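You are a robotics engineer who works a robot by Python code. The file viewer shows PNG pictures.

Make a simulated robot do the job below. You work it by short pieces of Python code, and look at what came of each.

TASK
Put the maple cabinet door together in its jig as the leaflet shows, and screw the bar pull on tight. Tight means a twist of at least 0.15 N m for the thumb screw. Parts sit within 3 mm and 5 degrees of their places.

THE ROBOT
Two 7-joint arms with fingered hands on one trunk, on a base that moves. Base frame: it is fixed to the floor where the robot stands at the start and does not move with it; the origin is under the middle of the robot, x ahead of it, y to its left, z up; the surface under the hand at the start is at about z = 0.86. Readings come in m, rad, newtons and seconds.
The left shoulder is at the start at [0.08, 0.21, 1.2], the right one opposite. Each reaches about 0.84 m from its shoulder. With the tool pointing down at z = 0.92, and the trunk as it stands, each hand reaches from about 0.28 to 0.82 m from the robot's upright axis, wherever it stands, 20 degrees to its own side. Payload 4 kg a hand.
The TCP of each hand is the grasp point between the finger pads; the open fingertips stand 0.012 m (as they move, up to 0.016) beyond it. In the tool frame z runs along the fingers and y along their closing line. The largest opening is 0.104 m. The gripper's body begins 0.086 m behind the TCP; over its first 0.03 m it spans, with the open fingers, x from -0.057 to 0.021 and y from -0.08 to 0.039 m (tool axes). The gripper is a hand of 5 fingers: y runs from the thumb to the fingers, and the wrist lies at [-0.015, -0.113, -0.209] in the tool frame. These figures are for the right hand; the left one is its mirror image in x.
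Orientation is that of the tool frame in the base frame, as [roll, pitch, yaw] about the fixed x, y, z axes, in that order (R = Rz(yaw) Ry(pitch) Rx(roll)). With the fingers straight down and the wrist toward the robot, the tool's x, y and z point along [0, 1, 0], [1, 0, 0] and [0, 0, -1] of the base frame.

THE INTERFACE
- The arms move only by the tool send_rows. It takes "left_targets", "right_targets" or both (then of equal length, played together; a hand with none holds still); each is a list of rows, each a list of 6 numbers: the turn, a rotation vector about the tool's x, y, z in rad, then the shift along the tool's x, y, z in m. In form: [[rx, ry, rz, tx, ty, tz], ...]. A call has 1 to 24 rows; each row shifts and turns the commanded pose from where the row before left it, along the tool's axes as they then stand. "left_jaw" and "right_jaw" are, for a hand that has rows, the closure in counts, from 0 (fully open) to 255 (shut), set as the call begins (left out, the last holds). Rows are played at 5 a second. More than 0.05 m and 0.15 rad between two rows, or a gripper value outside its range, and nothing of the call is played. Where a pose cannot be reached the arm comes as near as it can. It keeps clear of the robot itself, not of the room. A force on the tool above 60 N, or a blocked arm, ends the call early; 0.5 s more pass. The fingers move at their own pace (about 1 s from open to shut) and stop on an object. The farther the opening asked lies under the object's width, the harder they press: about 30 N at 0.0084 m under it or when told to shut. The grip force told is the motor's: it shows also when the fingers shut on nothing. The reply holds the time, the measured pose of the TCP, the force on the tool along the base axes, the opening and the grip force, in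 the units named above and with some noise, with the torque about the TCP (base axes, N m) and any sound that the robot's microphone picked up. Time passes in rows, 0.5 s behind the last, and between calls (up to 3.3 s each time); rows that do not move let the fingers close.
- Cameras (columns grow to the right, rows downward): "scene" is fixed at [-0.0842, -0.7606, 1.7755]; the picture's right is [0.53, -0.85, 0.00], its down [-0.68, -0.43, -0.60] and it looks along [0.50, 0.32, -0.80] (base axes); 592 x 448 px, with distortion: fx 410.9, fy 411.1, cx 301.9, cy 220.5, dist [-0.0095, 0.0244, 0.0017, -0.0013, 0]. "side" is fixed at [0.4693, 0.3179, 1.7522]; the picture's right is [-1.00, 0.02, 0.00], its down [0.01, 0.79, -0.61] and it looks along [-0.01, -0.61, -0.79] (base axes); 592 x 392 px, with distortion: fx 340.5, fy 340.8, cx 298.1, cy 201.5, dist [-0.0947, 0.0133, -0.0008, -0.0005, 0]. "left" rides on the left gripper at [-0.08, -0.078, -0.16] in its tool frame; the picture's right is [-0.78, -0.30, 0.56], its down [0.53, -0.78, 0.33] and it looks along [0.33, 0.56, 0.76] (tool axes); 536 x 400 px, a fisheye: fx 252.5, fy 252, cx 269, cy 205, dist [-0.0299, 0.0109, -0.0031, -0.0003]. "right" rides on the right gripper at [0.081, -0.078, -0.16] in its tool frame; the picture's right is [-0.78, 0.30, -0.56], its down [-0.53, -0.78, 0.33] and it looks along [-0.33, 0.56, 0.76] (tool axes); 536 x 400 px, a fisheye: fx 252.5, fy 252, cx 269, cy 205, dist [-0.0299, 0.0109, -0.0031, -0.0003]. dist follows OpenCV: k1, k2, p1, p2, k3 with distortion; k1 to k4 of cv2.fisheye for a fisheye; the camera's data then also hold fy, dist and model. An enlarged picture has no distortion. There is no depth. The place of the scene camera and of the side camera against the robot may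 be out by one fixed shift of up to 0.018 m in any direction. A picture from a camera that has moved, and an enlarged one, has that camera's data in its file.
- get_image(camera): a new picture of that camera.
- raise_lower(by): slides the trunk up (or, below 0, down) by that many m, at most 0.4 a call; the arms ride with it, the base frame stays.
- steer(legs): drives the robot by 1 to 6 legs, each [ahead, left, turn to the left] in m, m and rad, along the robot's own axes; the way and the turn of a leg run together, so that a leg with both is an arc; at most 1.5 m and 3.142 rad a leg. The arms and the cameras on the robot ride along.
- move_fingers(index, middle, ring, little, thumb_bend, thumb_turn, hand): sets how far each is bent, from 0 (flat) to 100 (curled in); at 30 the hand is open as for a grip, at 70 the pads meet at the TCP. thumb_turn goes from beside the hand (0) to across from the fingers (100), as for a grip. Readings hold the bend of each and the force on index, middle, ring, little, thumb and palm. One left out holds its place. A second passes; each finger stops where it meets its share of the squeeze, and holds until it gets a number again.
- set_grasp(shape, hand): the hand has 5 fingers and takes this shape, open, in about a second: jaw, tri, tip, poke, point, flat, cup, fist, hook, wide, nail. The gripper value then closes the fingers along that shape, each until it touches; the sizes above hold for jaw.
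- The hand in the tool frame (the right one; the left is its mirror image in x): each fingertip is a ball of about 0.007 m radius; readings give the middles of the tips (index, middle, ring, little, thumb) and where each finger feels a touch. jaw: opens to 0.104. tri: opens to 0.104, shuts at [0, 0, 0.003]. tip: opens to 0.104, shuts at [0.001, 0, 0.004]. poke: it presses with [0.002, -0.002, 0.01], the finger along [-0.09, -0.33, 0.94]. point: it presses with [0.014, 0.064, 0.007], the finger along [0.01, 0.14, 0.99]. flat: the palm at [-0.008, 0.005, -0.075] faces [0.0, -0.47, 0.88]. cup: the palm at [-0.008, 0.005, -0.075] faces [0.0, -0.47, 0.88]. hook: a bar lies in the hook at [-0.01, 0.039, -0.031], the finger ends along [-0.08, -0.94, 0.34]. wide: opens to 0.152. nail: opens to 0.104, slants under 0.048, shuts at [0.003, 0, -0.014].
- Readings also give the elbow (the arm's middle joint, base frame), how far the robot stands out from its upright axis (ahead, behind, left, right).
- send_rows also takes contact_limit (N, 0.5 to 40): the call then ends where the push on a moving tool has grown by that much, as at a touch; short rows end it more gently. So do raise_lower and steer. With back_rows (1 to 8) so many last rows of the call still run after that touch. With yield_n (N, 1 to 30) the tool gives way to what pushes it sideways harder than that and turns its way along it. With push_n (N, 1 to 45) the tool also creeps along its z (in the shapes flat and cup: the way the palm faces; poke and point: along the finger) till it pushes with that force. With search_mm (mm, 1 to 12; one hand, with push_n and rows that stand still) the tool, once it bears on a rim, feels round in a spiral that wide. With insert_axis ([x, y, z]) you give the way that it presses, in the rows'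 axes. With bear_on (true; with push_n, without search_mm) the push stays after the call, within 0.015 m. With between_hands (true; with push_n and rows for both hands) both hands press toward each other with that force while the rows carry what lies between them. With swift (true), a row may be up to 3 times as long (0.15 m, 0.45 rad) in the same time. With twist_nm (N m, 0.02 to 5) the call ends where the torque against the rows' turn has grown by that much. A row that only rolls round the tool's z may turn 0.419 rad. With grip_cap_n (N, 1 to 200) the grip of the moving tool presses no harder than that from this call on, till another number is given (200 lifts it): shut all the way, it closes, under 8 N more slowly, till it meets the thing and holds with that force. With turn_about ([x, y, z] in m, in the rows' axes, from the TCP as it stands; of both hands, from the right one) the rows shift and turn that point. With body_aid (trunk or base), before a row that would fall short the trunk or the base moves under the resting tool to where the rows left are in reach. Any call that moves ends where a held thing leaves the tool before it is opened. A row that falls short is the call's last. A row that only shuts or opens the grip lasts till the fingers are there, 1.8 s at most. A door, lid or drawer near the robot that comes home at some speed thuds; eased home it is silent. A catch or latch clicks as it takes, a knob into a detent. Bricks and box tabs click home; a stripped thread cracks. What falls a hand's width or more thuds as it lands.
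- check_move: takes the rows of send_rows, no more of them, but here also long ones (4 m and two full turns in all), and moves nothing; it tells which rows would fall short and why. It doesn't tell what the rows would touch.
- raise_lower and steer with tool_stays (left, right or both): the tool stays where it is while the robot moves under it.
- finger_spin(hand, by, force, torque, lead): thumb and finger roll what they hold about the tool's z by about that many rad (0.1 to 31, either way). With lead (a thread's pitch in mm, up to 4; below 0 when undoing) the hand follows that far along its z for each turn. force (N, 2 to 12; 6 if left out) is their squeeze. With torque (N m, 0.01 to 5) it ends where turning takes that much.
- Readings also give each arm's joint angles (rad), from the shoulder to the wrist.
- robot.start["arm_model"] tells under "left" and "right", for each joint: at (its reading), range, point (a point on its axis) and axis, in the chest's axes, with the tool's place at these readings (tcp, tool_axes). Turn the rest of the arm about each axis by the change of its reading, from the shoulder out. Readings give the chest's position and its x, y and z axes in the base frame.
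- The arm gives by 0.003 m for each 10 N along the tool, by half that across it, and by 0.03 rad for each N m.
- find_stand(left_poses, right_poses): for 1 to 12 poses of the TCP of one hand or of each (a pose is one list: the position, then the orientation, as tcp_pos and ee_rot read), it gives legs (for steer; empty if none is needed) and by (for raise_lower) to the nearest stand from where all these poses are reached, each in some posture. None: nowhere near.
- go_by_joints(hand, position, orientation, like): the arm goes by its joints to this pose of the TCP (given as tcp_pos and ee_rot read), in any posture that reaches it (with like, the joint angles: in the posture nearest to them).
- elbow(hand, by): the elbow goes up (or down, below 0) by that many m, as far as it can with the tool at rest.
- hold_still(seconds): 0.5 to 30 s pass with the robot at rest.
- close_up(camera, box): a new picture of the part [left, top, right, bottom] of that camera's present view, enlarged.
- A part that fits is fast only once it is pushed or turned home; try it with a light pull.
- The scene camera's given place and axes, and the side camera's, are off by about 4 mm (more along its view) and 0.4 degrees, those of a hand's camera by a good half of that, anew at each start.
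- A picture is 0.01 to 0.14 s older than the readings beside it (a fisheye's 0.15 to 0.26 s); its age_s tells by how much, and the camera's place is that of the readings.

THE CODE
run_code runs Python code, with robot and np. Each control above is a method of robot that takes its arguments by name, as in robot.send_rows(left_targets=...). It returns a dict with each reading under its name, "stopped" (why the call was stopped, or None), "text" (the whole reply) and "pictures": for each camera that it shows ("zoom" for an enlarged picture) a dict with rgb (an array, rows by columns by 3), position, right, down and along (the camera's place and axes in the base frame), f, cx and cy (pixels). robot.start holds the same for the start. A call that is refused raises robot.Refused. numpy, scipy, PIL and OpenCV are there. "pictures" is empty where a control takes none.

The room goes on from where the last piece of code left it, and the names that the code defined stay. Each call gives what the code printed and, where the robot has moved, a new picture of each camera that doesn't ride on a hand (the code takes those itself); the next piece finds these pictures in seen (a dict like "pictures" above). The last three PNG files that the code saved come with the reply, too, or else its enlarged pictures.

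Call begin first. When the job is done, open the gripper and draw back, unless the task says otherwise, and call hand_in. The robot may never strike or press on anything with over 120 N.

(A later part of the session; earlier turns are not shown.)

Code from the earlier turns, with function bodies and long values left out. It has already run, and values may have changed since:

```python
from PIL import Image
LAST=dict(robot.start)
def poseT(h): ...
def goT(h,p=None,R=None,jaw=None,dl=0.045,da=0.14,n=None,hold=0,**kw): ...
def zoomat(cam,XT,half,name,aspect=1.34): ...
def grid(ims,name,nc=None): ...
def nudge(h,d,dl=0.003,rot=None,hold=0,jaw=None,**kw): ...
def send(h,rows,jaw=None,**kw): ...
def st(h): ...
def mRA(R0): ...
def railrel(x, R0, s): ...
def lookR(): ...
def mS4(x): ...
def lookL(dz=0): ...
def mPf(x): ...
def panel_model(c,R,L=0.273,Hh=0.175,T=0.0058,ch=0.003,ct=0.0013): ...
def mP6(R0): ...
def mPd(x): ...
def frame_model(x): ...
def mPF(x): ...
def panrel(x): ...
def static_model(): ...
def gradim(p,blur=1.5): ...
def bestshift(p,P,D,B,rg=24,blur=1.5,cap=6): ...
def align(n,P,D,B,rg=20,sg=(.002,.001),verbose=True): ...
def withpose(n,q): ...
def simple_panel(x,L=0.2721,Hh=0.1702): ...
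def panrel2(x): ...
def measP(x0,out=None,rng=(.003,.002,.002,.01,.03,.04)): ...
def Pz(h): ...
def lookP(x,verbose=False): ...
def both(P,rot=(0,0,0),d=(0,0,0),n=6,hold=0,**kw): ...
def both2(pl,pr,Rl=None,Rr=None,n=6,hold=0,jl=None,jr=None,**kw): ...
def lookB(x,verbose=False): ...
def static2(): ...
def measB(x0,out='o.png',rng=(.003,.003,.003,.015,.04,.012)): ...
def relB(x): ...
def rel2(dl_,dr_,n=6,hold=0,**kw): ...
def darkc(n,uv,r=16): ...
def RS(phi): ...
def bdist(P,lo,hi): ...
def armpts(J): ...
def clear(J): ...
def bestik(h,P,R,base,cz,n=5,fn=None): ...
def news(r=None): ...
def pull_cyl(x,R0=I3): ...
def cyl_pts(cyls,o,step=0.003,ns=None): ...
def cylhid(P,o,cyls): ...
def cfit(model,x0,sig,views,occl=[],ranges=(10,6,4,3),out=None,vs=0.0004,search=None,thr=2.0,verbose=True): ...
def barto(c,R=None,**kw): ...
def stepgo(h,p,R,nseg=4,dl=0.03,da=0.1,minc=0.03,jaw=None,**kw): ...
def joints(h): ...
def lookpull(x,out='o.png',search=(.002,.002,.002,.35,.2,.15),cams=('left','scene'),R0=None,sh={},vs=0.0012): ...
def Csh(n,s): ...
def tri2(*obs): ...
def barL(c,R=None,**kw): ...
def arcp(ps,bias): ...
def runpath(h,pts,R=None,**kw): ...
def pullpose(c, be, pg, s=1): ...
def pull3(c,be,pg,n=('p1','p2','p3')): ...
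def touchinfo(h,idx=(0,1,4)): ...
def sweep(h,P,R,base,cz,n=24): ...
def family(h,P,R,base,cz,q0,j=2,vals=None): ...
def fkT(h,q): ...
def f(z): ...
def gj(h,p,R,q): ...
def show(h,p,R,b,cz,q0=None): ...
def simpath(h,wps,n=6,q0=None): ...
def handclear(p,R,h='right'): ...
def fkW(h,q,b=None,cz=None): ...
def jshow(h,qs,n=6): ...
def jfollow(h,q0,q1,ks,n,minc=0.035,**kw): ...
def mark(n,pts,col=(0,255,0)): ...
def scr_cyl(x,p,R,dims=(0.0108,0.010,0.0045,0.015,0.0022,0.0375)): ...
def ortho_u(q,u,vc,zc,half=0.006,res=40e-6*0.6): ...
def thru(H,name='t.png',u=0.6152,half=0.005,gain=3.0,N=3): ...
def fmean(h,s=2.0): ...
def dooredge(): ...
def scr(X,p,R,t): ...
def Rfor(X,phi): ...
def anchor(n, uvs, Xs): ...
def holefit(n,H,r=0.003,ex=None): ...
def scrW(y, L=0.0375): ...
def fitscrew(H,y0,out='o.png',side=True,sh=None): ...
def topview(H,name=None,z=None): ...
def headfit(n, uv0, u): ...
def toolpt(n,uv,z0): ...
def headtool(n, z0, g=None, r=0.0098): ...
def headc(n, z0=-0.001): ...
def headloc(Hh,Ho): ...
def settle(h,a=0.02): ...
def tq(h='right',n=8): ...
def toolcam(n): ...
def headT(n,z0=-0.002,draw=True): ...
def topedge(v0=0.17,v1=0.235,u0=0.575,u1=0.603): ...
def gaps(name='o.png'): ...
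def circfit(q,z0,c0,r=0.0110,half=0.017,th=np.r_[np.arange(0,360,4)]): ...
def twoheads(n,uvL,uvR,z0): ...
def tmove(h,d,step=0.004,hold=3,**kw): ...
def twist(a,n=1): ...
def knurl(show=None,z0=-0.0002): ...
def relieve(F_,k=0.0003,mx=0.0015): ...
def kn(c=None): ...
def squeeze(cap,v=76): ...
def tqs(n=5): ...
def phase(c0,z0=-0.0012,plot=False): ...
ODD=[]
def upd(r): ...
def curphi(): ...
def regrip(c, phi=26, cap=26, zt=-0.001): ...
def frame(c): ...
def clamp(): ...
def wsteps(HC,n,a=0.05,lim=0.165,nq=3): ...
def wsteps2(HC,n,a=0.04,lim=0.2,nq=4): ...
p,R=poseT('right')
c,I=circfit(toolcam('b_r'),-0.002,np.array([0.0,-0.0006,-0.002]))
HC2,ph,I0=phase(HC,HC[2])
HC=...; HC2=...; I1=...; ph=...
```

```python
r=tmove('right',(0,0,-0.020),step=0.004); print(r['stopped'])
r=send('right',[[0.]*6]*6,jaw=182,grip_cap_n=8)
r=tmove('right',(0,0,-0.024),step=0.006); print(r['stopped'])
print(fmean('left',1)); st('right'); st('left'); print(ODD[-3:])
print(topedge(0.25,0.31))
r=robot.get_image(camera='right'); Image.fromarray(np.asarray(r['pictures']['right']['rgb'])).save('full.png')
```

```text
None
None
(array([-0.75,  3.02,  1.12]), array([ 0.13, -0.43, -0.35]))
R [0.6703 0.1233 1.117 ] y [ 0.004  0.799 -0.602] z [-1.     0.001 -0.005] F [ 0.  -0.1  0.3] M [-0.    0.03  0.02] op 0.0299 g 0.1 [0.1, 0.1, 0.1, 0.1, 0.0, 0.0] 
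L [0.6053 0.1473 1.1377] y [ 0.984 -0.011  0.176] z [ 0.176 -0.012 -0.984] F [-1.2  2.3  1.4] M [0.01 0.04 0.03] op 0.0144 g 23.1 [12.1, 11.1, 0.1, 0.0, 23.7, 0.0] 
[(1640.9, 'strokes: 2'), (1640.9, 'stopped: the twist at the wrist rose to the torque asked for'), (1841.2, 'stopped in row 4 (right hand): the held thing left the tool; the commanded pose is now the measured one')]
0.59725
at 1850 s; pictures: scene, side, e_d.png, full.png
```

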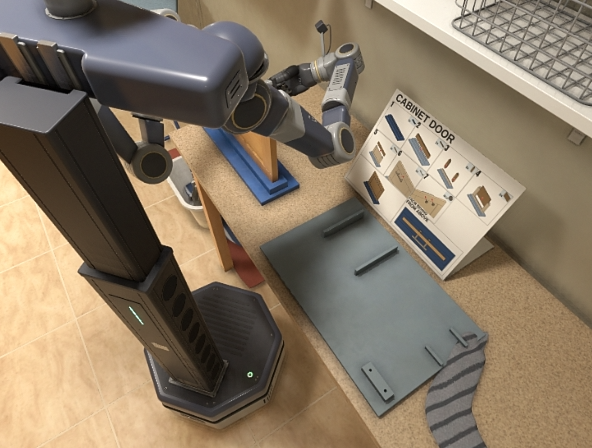

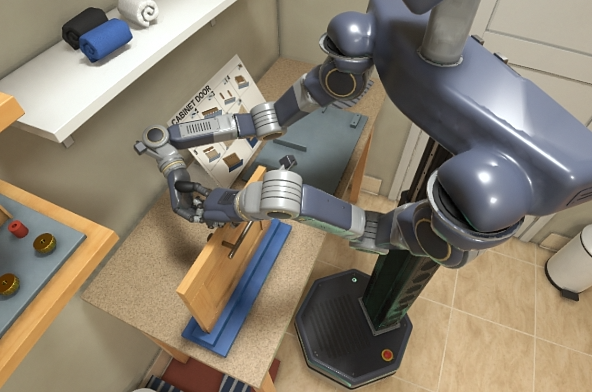

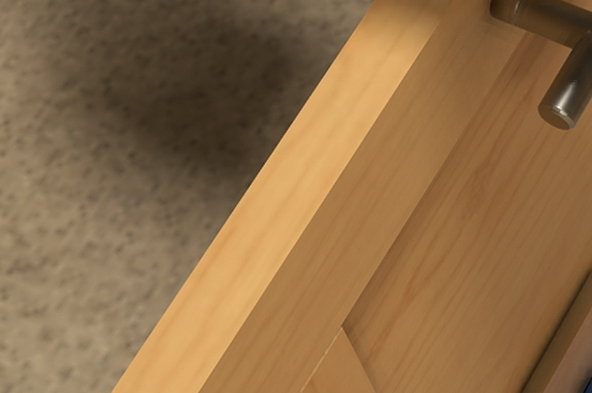

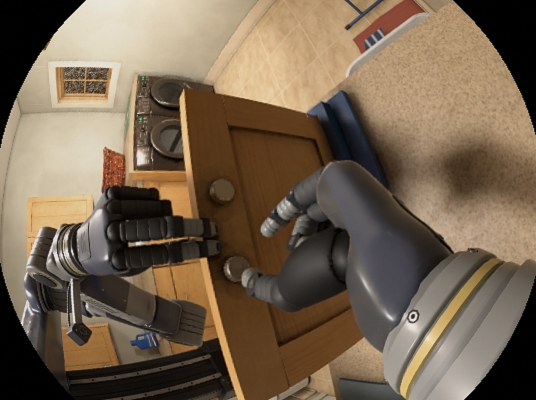

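```python
nudge('left',(-0.0012,0.0022,-0.0005),dl=0.001,hold=3); print(fmean('left',1),topedge(0.25,0.31)); st('left')
nudge('left',(-0.0008,0.0020,-0.0008),dl=0.001,hold=3); print(fmean('left',1),topedge(0.25,0.31)); st('left')
```

```text
(array([-0.33,  1.57,  1.07]), array([-0.08, -0.04,  0.25])) 0.59627
L [0.6053 0.1481 1.1378] y [ 0.984 -0.011  0.176] z [ 0.176 -0.014 -0.984] F [0.1 1.8 0.7] M [ 0.02 -0.02  0.02] op 0.0144 g 23.1 [12.1, 11.0, 0.0, 0.0, 23.5, 0.0] 
(array([-0.08,  0.97,  0.1 ]), array([0.11, 0.09, 0.09])) 0.59535
L [0.603  0.1503 1.1369] y [ 0.984 -0.011  0.176] z [ 0.176 -0.014 -0.984] F [-0.1 -0.2 -0.4] M [0.05 0.02 0.04] op 0.0144 g 22.8 [11.9, 11.0, 0.0, 0.0, 23.0, 0.0]
at 1855 s; pictures: scene, side, e_d.png
```

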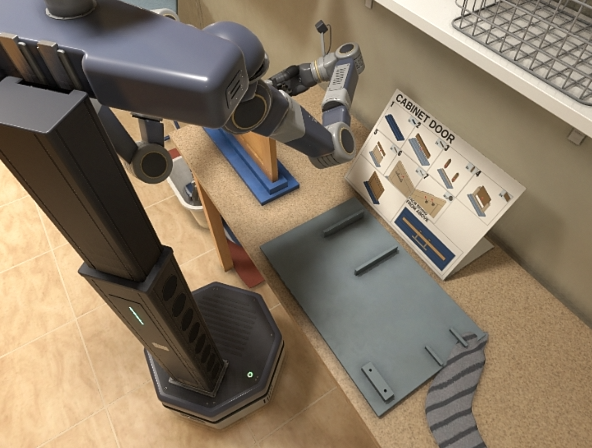

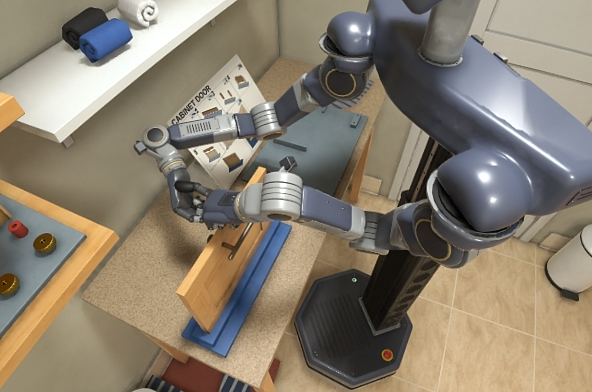

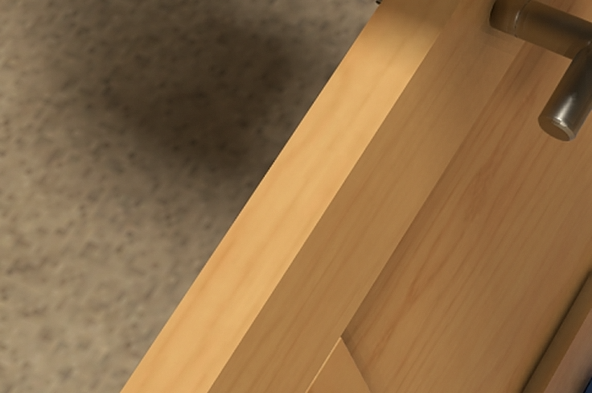

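```python
nudge('left',(0,0.0011,-0.0011),dl=0.001,hold=3); print(fmean('left',1),topedge(0.25,0.31)); st('left')
for k in range(6):
    fl,fr=fmean('left',1)
    print(fl)
    if fl[2]>9: break
    nudge('left',(0,0,-0.0011),dl=0.002,hold=2)
print(fmean('left',1),topedge(0.25,0.31)); st('left')
```

```text
(array([-0.35, -0.58,  3.51]), array([-0.07,  0.12, -0.1 ])) 0.5956
L [0.6041 0.151  1.1372] y [ 0.984 -0.011  0.177] z [ 0.176 -0.014 -0.984] F [-0.6 -0.9  3.8] M [-0.02  0.05  0.04] op 0.0141 g 23.8 [12.3, 11.3, 0.0, 0.0, 23.8, 0.0] 
[-0.3  -0.43  3.62]
[-0.38 -1.06  5.46]
[-0.03 -1.4   7.28]
[-0.3  -1.13  9.31]
(array([ 0.03, -1.11,  9.01]), array([ 0.08,  0.1 , -0.1 ])) 0.59547
L [0.6038 0.1518 1.1352] y [ 0.983 -0.013  0.181] z [ 0.18  -0.014 -0.983] F [-0.  -1.2  7.8] M [0.01 0.06 0.03] op 0.0141 g 25.0 [12.9, 11.8, 0.0, 0.0, 24.8, 0.0]
at 1865 s; pictures: scene, side, e_d.png
```

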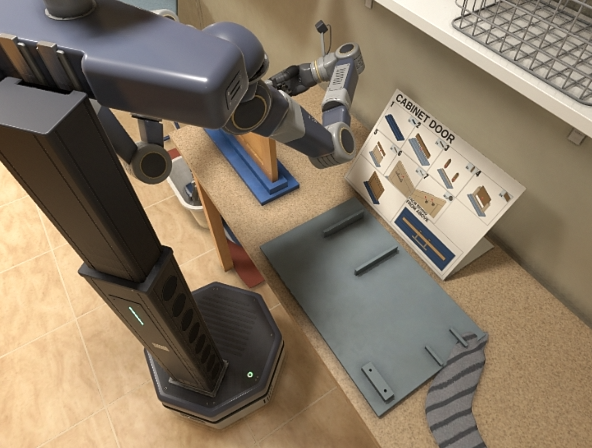

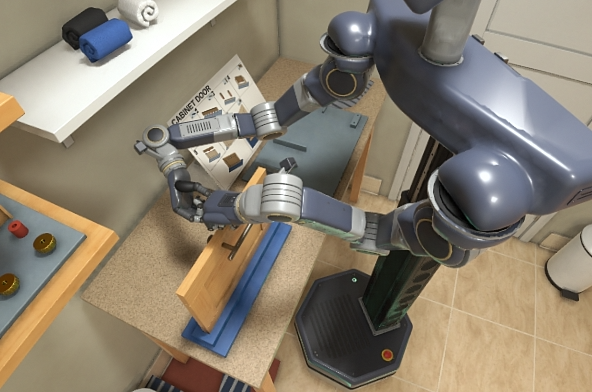

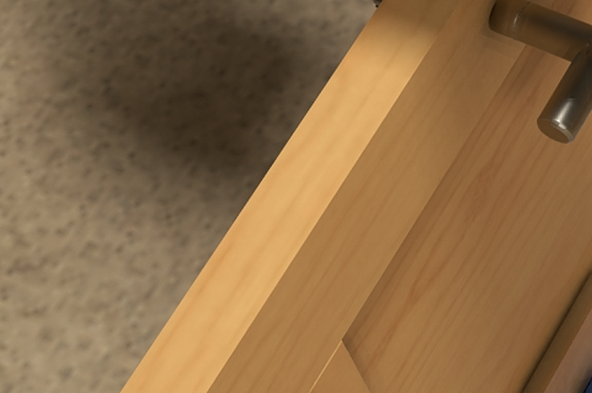

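```python
r=goT('right',np.array([0.674,0.124,1.1165]),RS(24),contact_limit=3); print(r['stopped']); st('right')
r=goT('right',np.array([0.674,0.1965,1.1165]),RS(24),contact_limit=3); print(r['stopped']); upd(robot.hold_still(seconds=0.6)); st('right'); st('left')
p,R=poseT('right'); zoomat('right',p+R@[0,-0.02,0.042],110,'b_r',1.0)
```

```text
None
R [0.6732 0.1224 1.1148] y [ 0.001  0.914 -0.405] z [-1.     0.001 -0.   ] F [0.5 1.  0.5] M [-0.01 -0.04  0.  ] op 0.0299 g 0.1 [0.0, 0.0, 0.0, 0.1, 0.0, 0.1] 
None
R [0.6743 0.1967 1.1165] y [ 0.     0.914 -0.407] z [-1.  0. -0.] F [-0.5  0.3 -0.5] M [-0.01  0.   -0.03] op 0.0299 g 0.1 [0.1, 0.1, 0.1, 0.0, 0.0, 0.0] 
L [0.6038 0.1518 1.1352] y [ 0.983 -0.013  0.181] z [ 0.18  -0.014 -0.983] F [-0.9 -1.6  9.2] M [0.02 0.06 0.01] op 0.0141 g 25.2 [13.0, 11.7, 0.0, 0.1, 24.7, 0.0]
at 1870 s; pictures: scene, side, b_r.png
```

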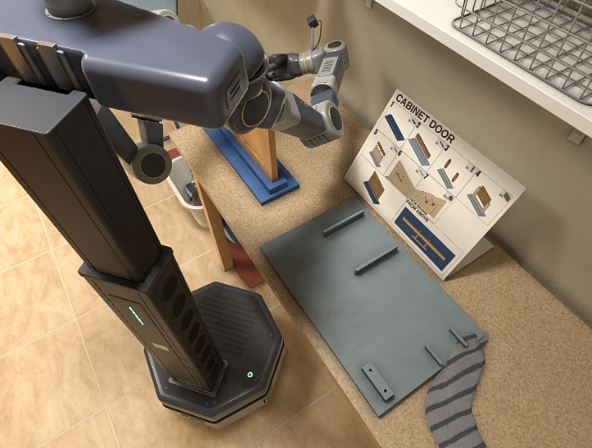

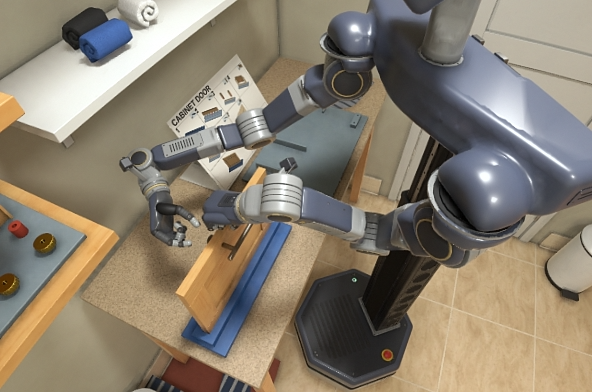

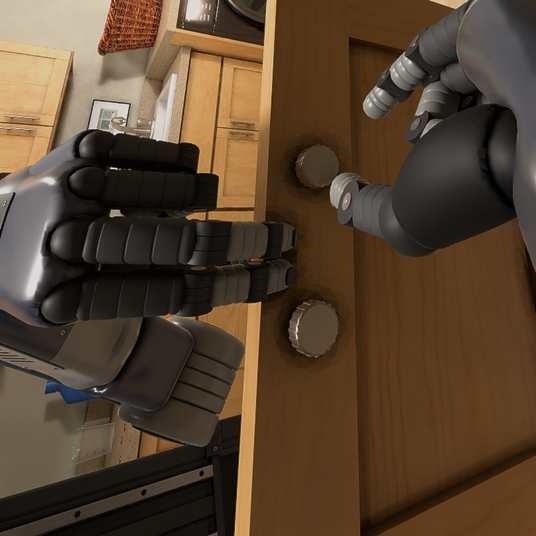

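```python
PLh,PRh=twoheads('b_r',(317,164),(314,328),0.044)
p,R=poseT('right'); HLs=p+R@PLh; print(HLs,p+R@PRh)
pl,Rl=poseT('left'); TL=np.array([pl+Rl@np.array(t) for t in LAST['left_fingertips']]); print(TL)
for phi in (10,18,24):
    Rr=RS(phi); th=HLs+Rr@np.array([-0.0004,-0.0227+0.0006,0.0045]); print(phi,th,np.linalg.norm(TL[:2]-th,axis=1))
```

```text
scale 1.0006 L [-0.0004 -0.0032  0.0441] R [-0.0307 -0.073   0.0441]
[0.6301 0.1936 1.1174] [0.6301 0.1176 1.1182]
[[0.6183 0.1425 1.1339]
 [0.619  0.1598 1.1331]
 [0.5878 0.1777 1.1986]
 [0.5831 0.1888 1.1985]
 [0.5905 0.1517 1.1297]]
10 [0.6256 0.1718 1.1208] [0.033  0.0184]
18 [0.6256 0.1725 1.1239] [0.0325 0.017 ]
24 [0.6256 0.1733 1.126 ] [0.0327 0.0166]
at 1870 s; pictures: o.png
```

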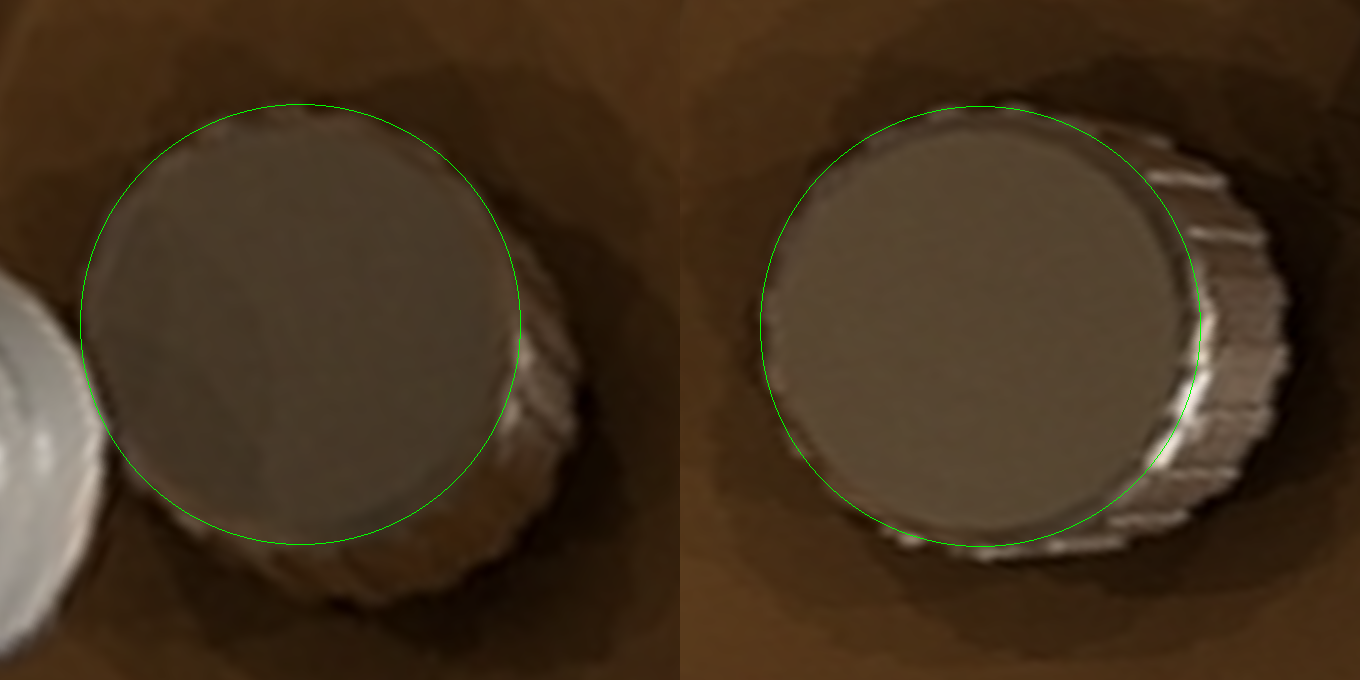

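```python
nudge('left',(0,0,0.003),dl=0.001,hold=2); print(fmean('left',1))
r=send('left',[[0.]*6]*6,jaw=200); print(fmean('left',1),topedge(0.25,0.31)); st('left'); print(LAST['left_fingertips'])
```

```text
(array([-0.4 , -1.41,  3.61]), array([ 0.05,  0.01, -0.15]))
(array([0.29, 0.1 , 0.18]), array([0.14, 0.24, 0.04])) 0.59675
L [0.6016 0.1522 1.1331] y [ 0.984 -0.014  0.177] z [ 0.176 -0.014 -0.984] F [-0.4 -1.1 -0.2] M [ 0.    0.02 -0.06] op 0.0233 g 0.1 [0.1, 0.0, 0.1, 0.1, 0.0, 0.0] 
[[-0.0094, 0.0183, 0.0041], [0.0077, 0.0198, 0.0036], [0.0247, -0.0072, -0.0562], [0.0357, -0.0081, -0.0626], [0.0, -0.0205, 0.0026]]
at 1875 s; pictures: scene, side, e_d.png
```

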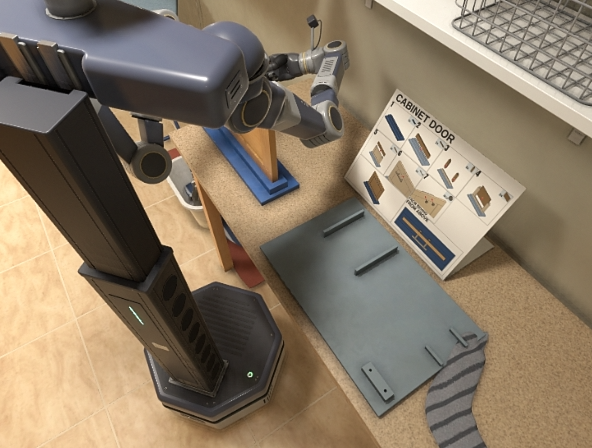

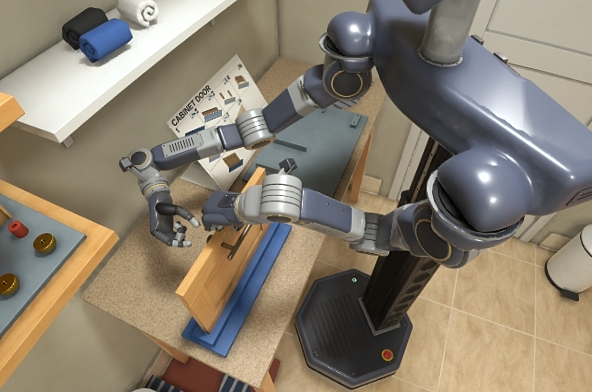

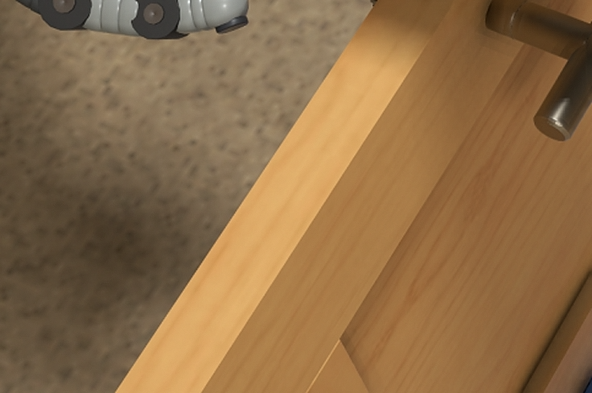

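```python
nudge('left',(0.001,0,0.0035),dl=0.002,hold=1)
r=nudge('left',(0,-0.009,0),dl=0.003,hold=3,contact_limit=2.0); print(r['stopped']); st('left'); print(topedge(0.25,0.31))
clamp(); st('left')
pl,Rl=poseT('left'); TL=np.array([pl+Rl@np.array(t) for t in LAST['left_fingertips']]); print(TL)
p,R=poseT('right'); zoomat('right',p+R@[0,-0.02,0.042],110,'b_r',1.0)
```

```text
None
L [0.6043 0.1451 1.1376] y [ 0.984 -0.014  0.177] z [ 0.176 -0.014 -0.984] F [0.  0.4 1.1] M [-0.01  0.   -0.01] op 0.0233 g 0.1 [0.0, 0.1, 0.0, 0.1, 0.0, 0.0] 
0.59675
(array([-0.12,  1.19, -0.12]), array([-0.21,  0.07, -0.1 ])) 0.59585
(array([-0.15,  1.74,  9.1 ]), array([ 0.1 , -0.07,  0.16])) 0.59607
0: tip [-8.1 14.6  4.2] d [-0.1 -4.2 -1.6] ang -21 | 1: tip [ 8.6 14.   3.7] d [-1.1 -5.6 -0.4] ang -4 | 4: tip [ -0.2 -13.8   3. ] d [0.6 4.3 1.9] ang 24 [10.6, 12.1, 0.1, 0.0, 22.9, 0.0]
L [0.6037 0.1434 1.1372] y [ 0.984 -0.012  0.179] z [ 0.178 -0.012 -0.984] F [ 0.1  0.7 10.3] M [ 0.01  0.06 -0.03] op 0.0146 g 22.4 [10.6, 12.1, 0.1, 0.0, 22.9, 0.0] 
[[0.6187 0.1351 1.1358]
 [0.6182 0.1518 1.136 ]
 [0.5875 0.1688 1.1998]
 [0.5829 0.1807 1.202 ]
 [0.5906 0.1433 1.1318]]
at 1894 s; pictures: scene, side, e_d.png, b_r.png
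```

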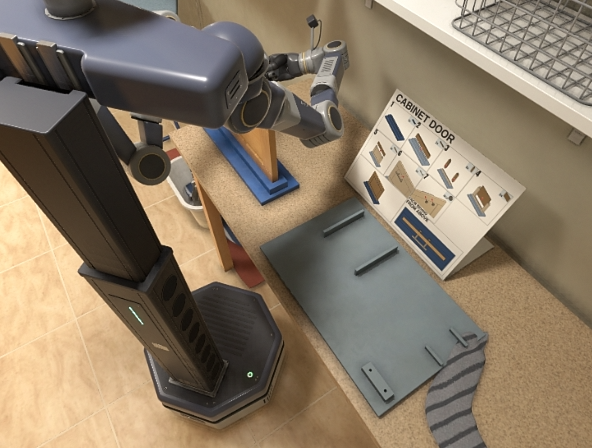

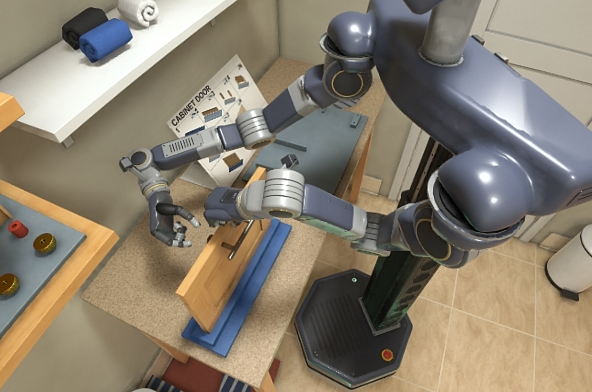

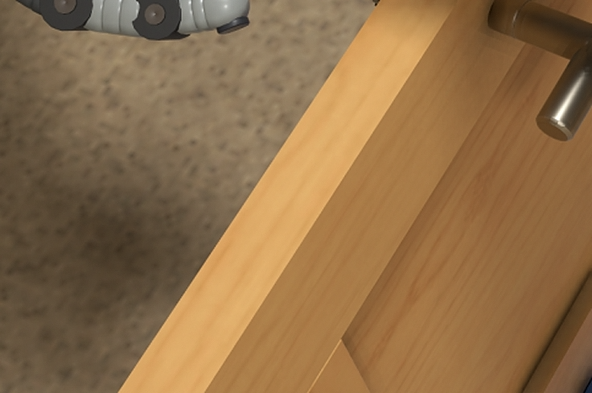

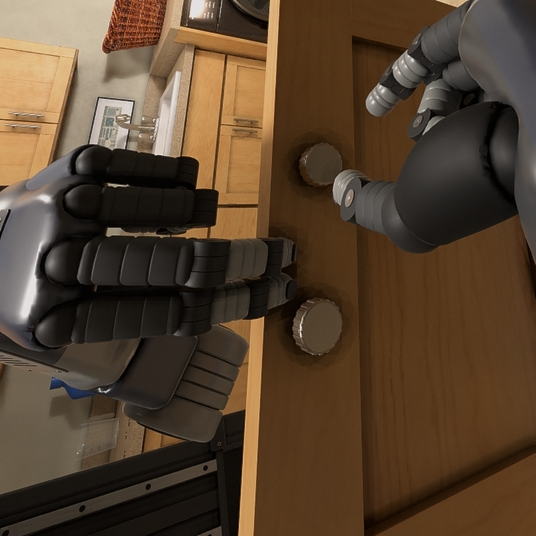

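```python
PLh,PRh=twoheads('b_r',(321,163),(317,326),0.044)
r=send('right',[[0,0,-0.05,0,0,0]]*2,turn_about=[float(PLh[0]),float(PLh[1]),0.0])
r=tmove('right',(PLh[0]-0.0004,PLh[1]+0.0006,0),step=0.003)
r=tmove('right',(0,0,PLh[2]-0.015),step=0.005,contact_limit=2.5); print(r['stopped'])
upd(robot.hold_still(seconds=0.6))
p,R=poseT('right'); zoomat('right',p+R@[0,-0.004,0.015],42,'b_r',1.0)
c,I=circfit(toolcam('b_r'),0.015,np.array([0.0004,-0.0006,0.015])); print(c,p+R@c); I.save('o.png'); st('right'); st('left')
```

```text
scale 0.9962 L [-0.0008 -0.004   0.0432] R [-0.031  -0.0738  0.0432]
None
[-0.0003 -0.0016  0.015 ] [0.6311 0.1943 1.1184]
R [0.6461 0.1959 1.1181] y [ 0.003  0.949 -0.315] z [-1.     0.003 -0.   ] F [ 0.8  0.  -0.4] M [-0.02  0.    0.  ] op 0.0299 g 0.0 [0.0, 0.1, 0.0, 0.0, 0.0, 0.1] 
L [0.6037 0.1434 1.1372] y [ 0.984 -0.012  0.179] z [ 0.178 -0.012 -0.984] F [-0.8  0.4  9.8] M [-0.01  0.09  0.02] op 0.0146 g 23.1 [10.5, 12.0, 0.0, 0.1, 22.9, 0.1]
at 1898 s; pictures: scene, side, b_r.png, o.png
```

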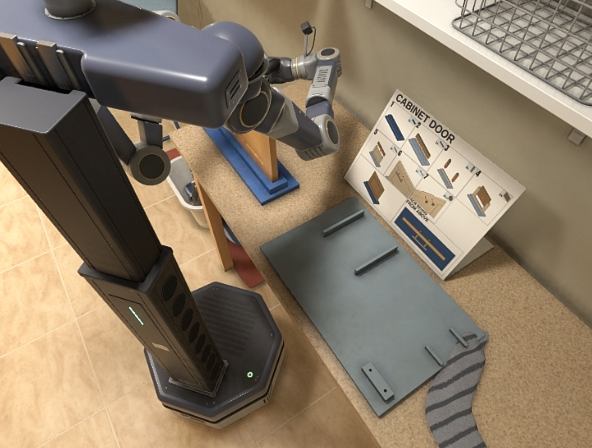

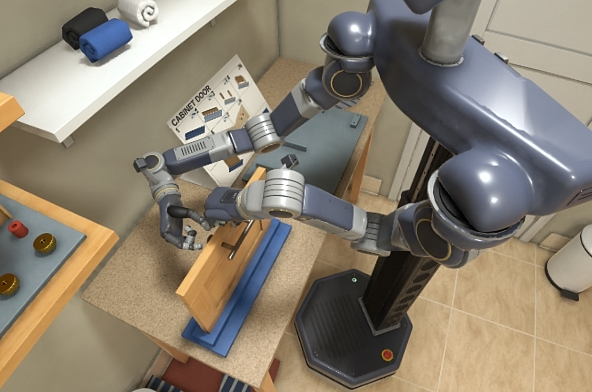

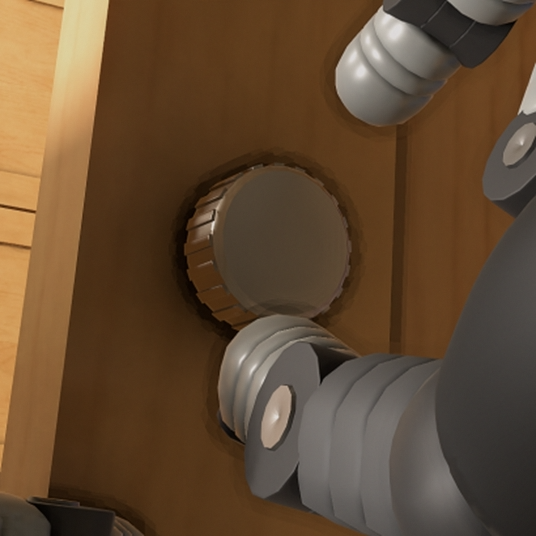

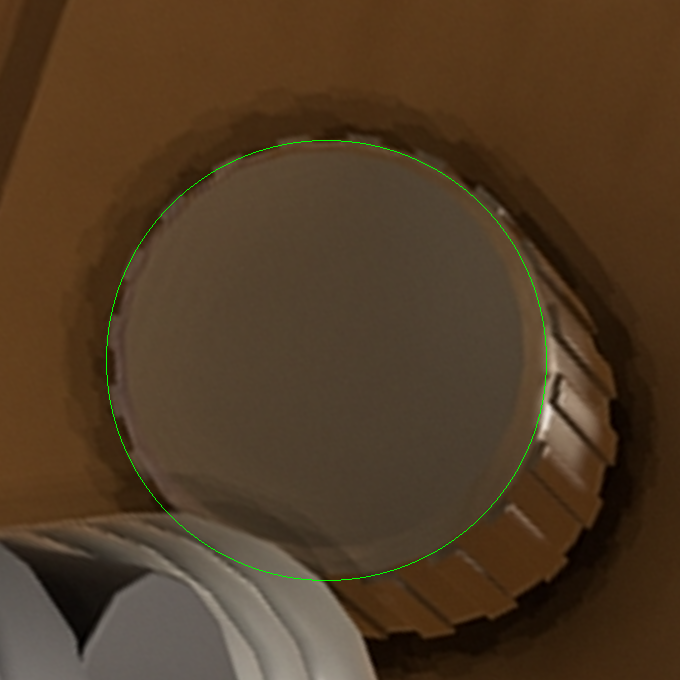

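```python
r=tmove('right',(-0.0006,-0.0008,0.016),step=0.004,contact_limit=2.5); print(r['stopped']); upd(robot.hold_still(seconds=0.6))
p,R=poseT('right'); zoomat('right',p+R@[0,-0.004,0.0],42,'b_r',1.0)
c,I=circfit(toolcam('b_r'),-0.001,np.array([0.0004,-0.0006,-0.001])); print(c,p+R@c); print(fmean('left',1))
if abs(c[0]-0.0004)>0.0009 or abs(c[1]+0.0006)>0.0011:
    tmove('right',(c[0]-0.0004,c[1]+0.0006,0)); upd(robot.hold_still(seconds=0.6))
    p,R=poseT('right'); zoomat('right',p+R@[0,-0.004,0.0],42,'b_r',1.0)
    c,I=circfit(toolcam('b_r'),-0.001,np.array([0.0004,-0.0006,-0.001])); print(c,p+R@c)
for cp in(8,32): r=send('right',[[0.]*6]*7,jaw=255,grip_cap_n=cp)
upd(robot.move_fingers(hand='right',little=100)); HC=c; M0,F0=tqs(4); touchinfo('right')
HC2,ph,I0=phase(HC,HC[2]); print(HC2,ph); I0.save('o.png')
```

```text
None
[ 0.0007 -0.     -0.001 ] [0.6317 0.1925 1.1177]
(array([-0.28,  1.07,  8.98]), array([-0.47,  0.21, -0.1 ]))
M [ 0.007  0.014 -0.01 ] +- [0.01  0.008 0.006] F [-0.23  1.66  1.36] Fleft [0.2  0.89 8.86] [13.5, 0.0, 0.0, 0.0, 12.0, 0.0]
   F tool [1.8 1.2 0.2] tips [0.001, 0.0161, 0.0038] [0.0008, -0.0157, 0.0021] turn 100.0
0: tip [ 1.  16.1  3.8] d [-2.5 -3.9  0.1] ang 1 | 4: tip [  0.8 -15.7   2.1] d [-1.3  5.6  1.7] ang 17 [13.5, 0.0, 0.0, 0.0, 12.0, 0.0]
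[ 0.0001 -0.0001 -0.001 ] [14.4 13.7]
at 1909 s; pictures: scene, side, b_r.png, k_r.png, o.png
```

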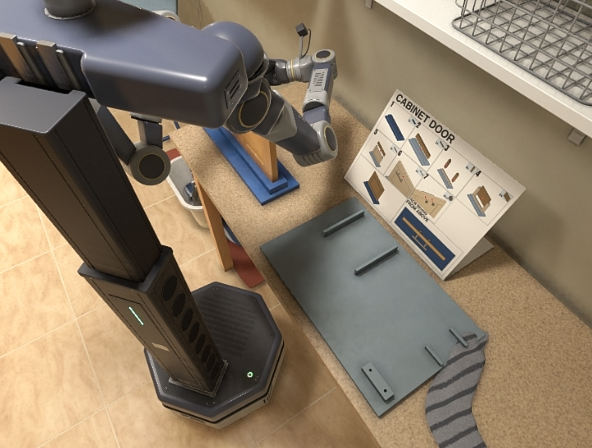

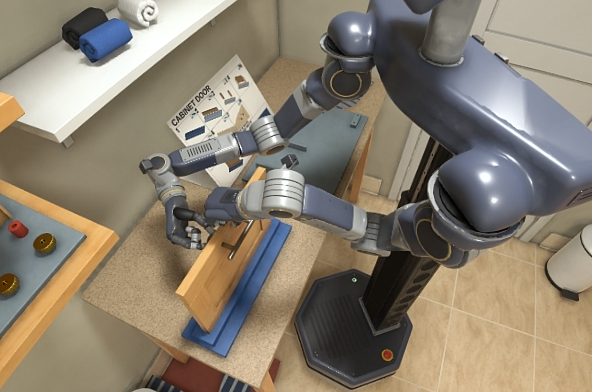

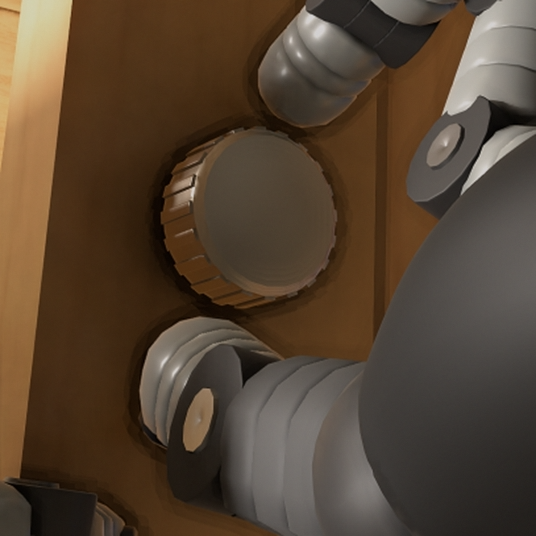

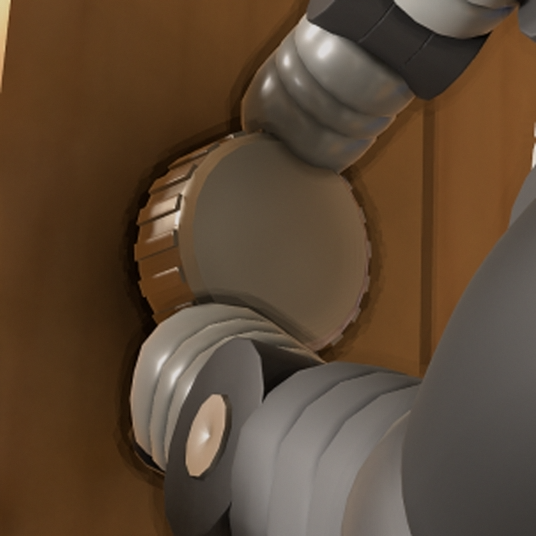

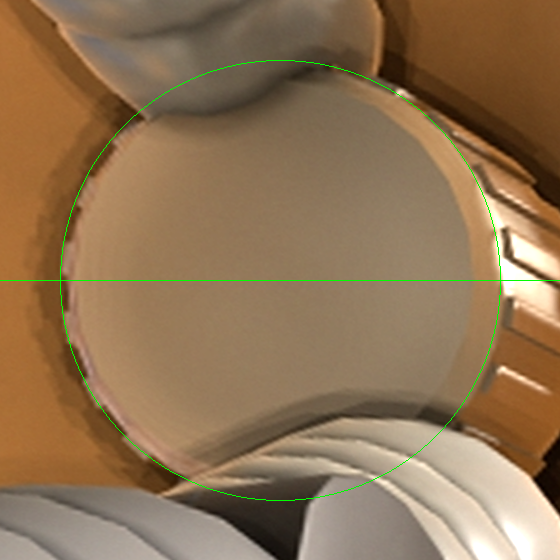

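```python
r=send('right',[[0.]*6]*5,jaw=182,grip_cap_n=8)
r=tmove('right',(0,0,0.0022),step=0.002,contact_limit=2.5); print(r['stopped']); upd(robot.hold_still(seconds=0.6))
p,R=poseT('right'); zoomat('right',p+R@[0,-0.004,0.0],42,'b_r',1.0)
c,I=circfit(toolcam('b_r'),-0.001,np.array([0.0004,-0.0006,-0.001])); print(c,p+R@c)
if abs(c[0]-0.0004)>0.0011 or abs(c[1]+0.0006)>0.0013:
    tmove('right',(c[0]-0.0004,c[1]+0.0006,0)); upd(robot.hold_still(seconds=0.6))
    p,R=poseT('right'); zoomat('right',p+R@[0,-0.004,0.0],42,'b_r',1.0)
    c,I=circfit(toolcam('b_r'),-0.001,np.array([0.0004,-0.0006,-0.001])); print(c,p+R@c)
for cp in(8,32): r=send('right',[[0.]*6]*7,jaw=255,grip_cap_n=cp)
upd(robot.move_fingers(hand='right',little=100)); HC=c; M0,F0=tqs(4); touchinfo('right')
HC2,ph,I0=phase(HC,HC[2]); print(HC2,ph); I0.save('o.png')
```

```text
None
[-0.0009  0.0015 -0.001 ] [0.6293 0.1943 1.1155]
[ 0.0011 -0.0011 -0.001 ] [0.629  0.1946 1.1163]
M [-0.02   0.002 -0.015] +- [0.008 0.005 0.004] F [-0.98 -2.18 -0.1 ] Fleft [0.21 2.09 8.86] [26.1, 0.0, 0.0, 0.1, 27.5, 0.1]
   F tool [-0.8 -2.   1. ] tips [0.001, 0.0135, 0.0046] [-0.0002, -0.016, 0.0028] turn 100.0
0: tip [ 1.  13.5  4.6] d [ 0.4 -2.8 -1.1] ang -21 | 4: tip [ -0.2 -16.    2.8] d [0.8 4.1 0.7] ang 10 [26.1, 0.0, 0.0, 0.1, 27.5, 0.1]
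[ 0.0014 -0.0007 -0.001 ] [ 2.1 11.8]
at 1921 s; pictures: scene, side, b_r.png, k_r.png, o.png
```

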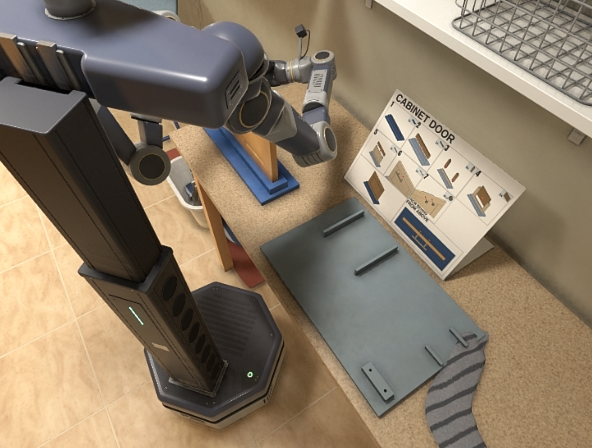

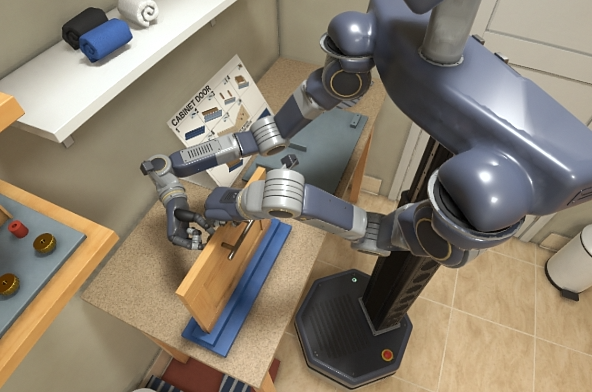

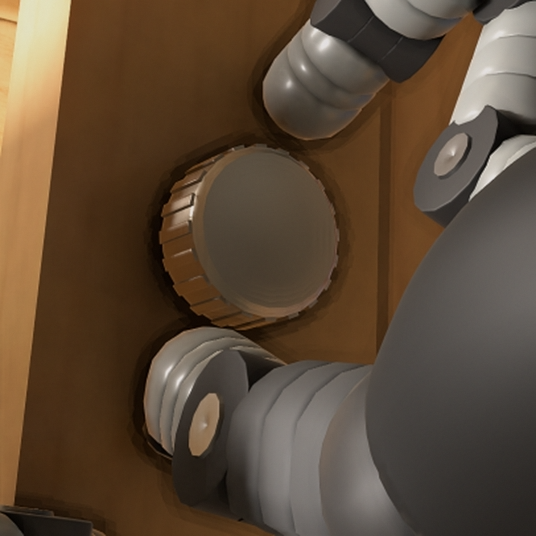

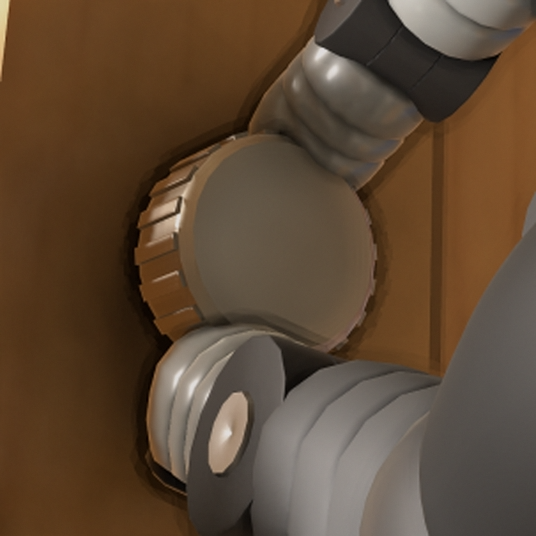

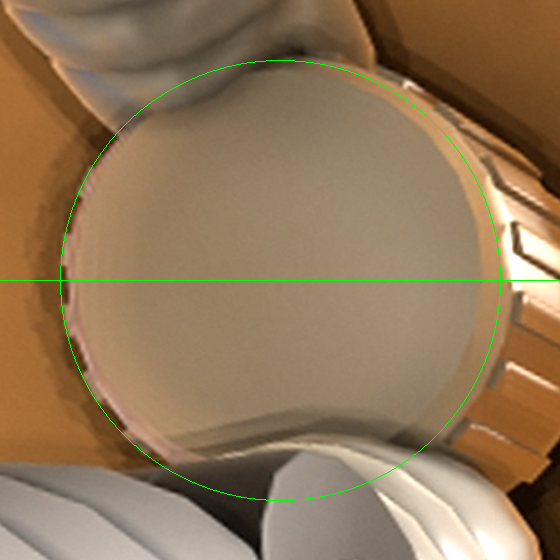

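```python
upd(robot.move_fingers(hand='right',thumb_turn=99)); M1,F1=tqs(4); touchinfo('right')
def wsteps3(HC,n,a=0.04,lim=0.2,nq=4):
    t0=np.array(LAST['right_fingertips'][4]); f0=LAST['right_finger forces'][4]
    for k in range(n):
        r=send('right',[[0,0,a/2,0,0,0]]*2+[[0.]*6]*2,turn_about=[float(HC[0]),float(HC[1]),0.0])
        M1,F1=tqs(nq); print('   phi %.1f'%curphi(), r['stopped'])
        if LAST['right_finger forces'][4]<12:
            upd(robot.move_fingers(hand='right',index=58)); print('SLIP'); break
        if M1[0]>lim or np.linalg.norm(F1)>7 or LAST['right_fingertips'][4][0]>t0[0]+0.001 or LAST['right_finger forces'][4]<f0-2: break
    return M1,F1
if LAST['right_finger forces'][4]<15: upd(robot.move_fingers(hand='right',index=58)); print('SLIP')
else:
    HC2,ph,I1=phase(HC,HC[2]); print(HC2,ph); HC=HC2.copy()
    M1,F1=wsteps3(HC,4,a=0.04,lim=0.162,nq=4); touchinfo('right')
    HC2,ph,I3=phase(HC,HC[2]); print(HC2,ph,curphi()); grid([I0,I1,I3],'o.png'); print(ODD[-1:])
```

```text
M [ 0.095 -0.023 -0.018] +- [0.009 0.005 0.004] F [-0.49 -2.87 -0.02] Fleft [-0.27  2.22  9.05] [25.5, 0.0, 0.0, 0.0, 28.8, 0.0]
   F tool [-0.9 -2.7  0.5] tips [0.001, 0.0135, 0.0046] [0.0023, -0.0162, 0.0031] turn 100.0
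0: tip [ 1.  13.5  4.6] d [ 0.9 -3.3 -0.8] ang -14 | 4: tip [  2.3 -16.2   3.1] d [-0.5  4.4 -0.4] ang -5 [25.5, 0.0, 0.0, 0.0, 28.8, 0.0]
[ 0.0023 -0.0006 -0.001 ] [ 2.9 12.2]
M [ 0.148 -0.023 -0.01 ] +- [0.012 0.017 0.006] F [-1.13 -2.98  0.02] Fleft [0.33 2.15 9.11] [25.5, 0.0, 0.0, 0.1, 28.8, 0.0]
   F tool [-1.  -2.8  1.1] tips [0.001, 0.0135, 0.0046] [0.0007, -0.016, 0.0024] turn 100.0
   phi 20.2 None
M [ 0.124 -0.013 -0.005] +- [0.009 0.011 0.008] F [-0.31 -3.42  0.08] Fleft [-0.35  2.63  9.07] [25.5, 0.0, 0.0, 0.0, 29.5, 0.0]
   F tool [-1.2 -3.2  0.3] tips [0.001, 0.0135, 0.0046] [0.0007, -0.016, 0.0024] turn 100.0
   phi 22.4 None
M [0.15  0.002 0.03 ] +- [0.011 0.005 0.006] F [ 0.52 -4.29 -0.  ] Fleft [-0.96  2.74  9.1 ] [25.7, 0.0, 0.0, 0.0, 30.1, 0.0]
   F tool [-1.8 -3.9 -0.5] tips [0.001, 0.0135, 0.0046] [0.0005, -0.0158, 0.0033] turn 100.0
   phi 24.6 None
M [0.156 0.013 0.002] +- [0.01  0.004 0.016] F [-0.06 -3.87  0.1 ] Fleft [-0.64  2.62  9.02] [26.1, 0.0, 0.1, 0.0, 30.2, 0.1]
   F tool [-1.7 -3.5  0. ] tips [0.001, 0.0135, 0.0046] [0.0005, -0.0158, 0.0033] turn 100.0
   phi 27.4 None
0: tip [ 1.  13.5  4.6] d [-0.2 -3.6 -1.2] ang -18 | 4: tip [  0.5 -15.8   3.3] d [ 0.8  4.6 -0.1] ang -1 [26.1, 0.0, 0.1, 0.0, 30.2, 0.1]
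[ 0.0015 -0.0007 -0.001 ] [ 5.6 16. ] 27.375531469148118
[(1841.2, 'stopped in row 4 (right hand): the held thing left the tool; the commanded pose is now the measured one')]
at 1936 s; pictures: scene, side, k_r.png, o.png
```

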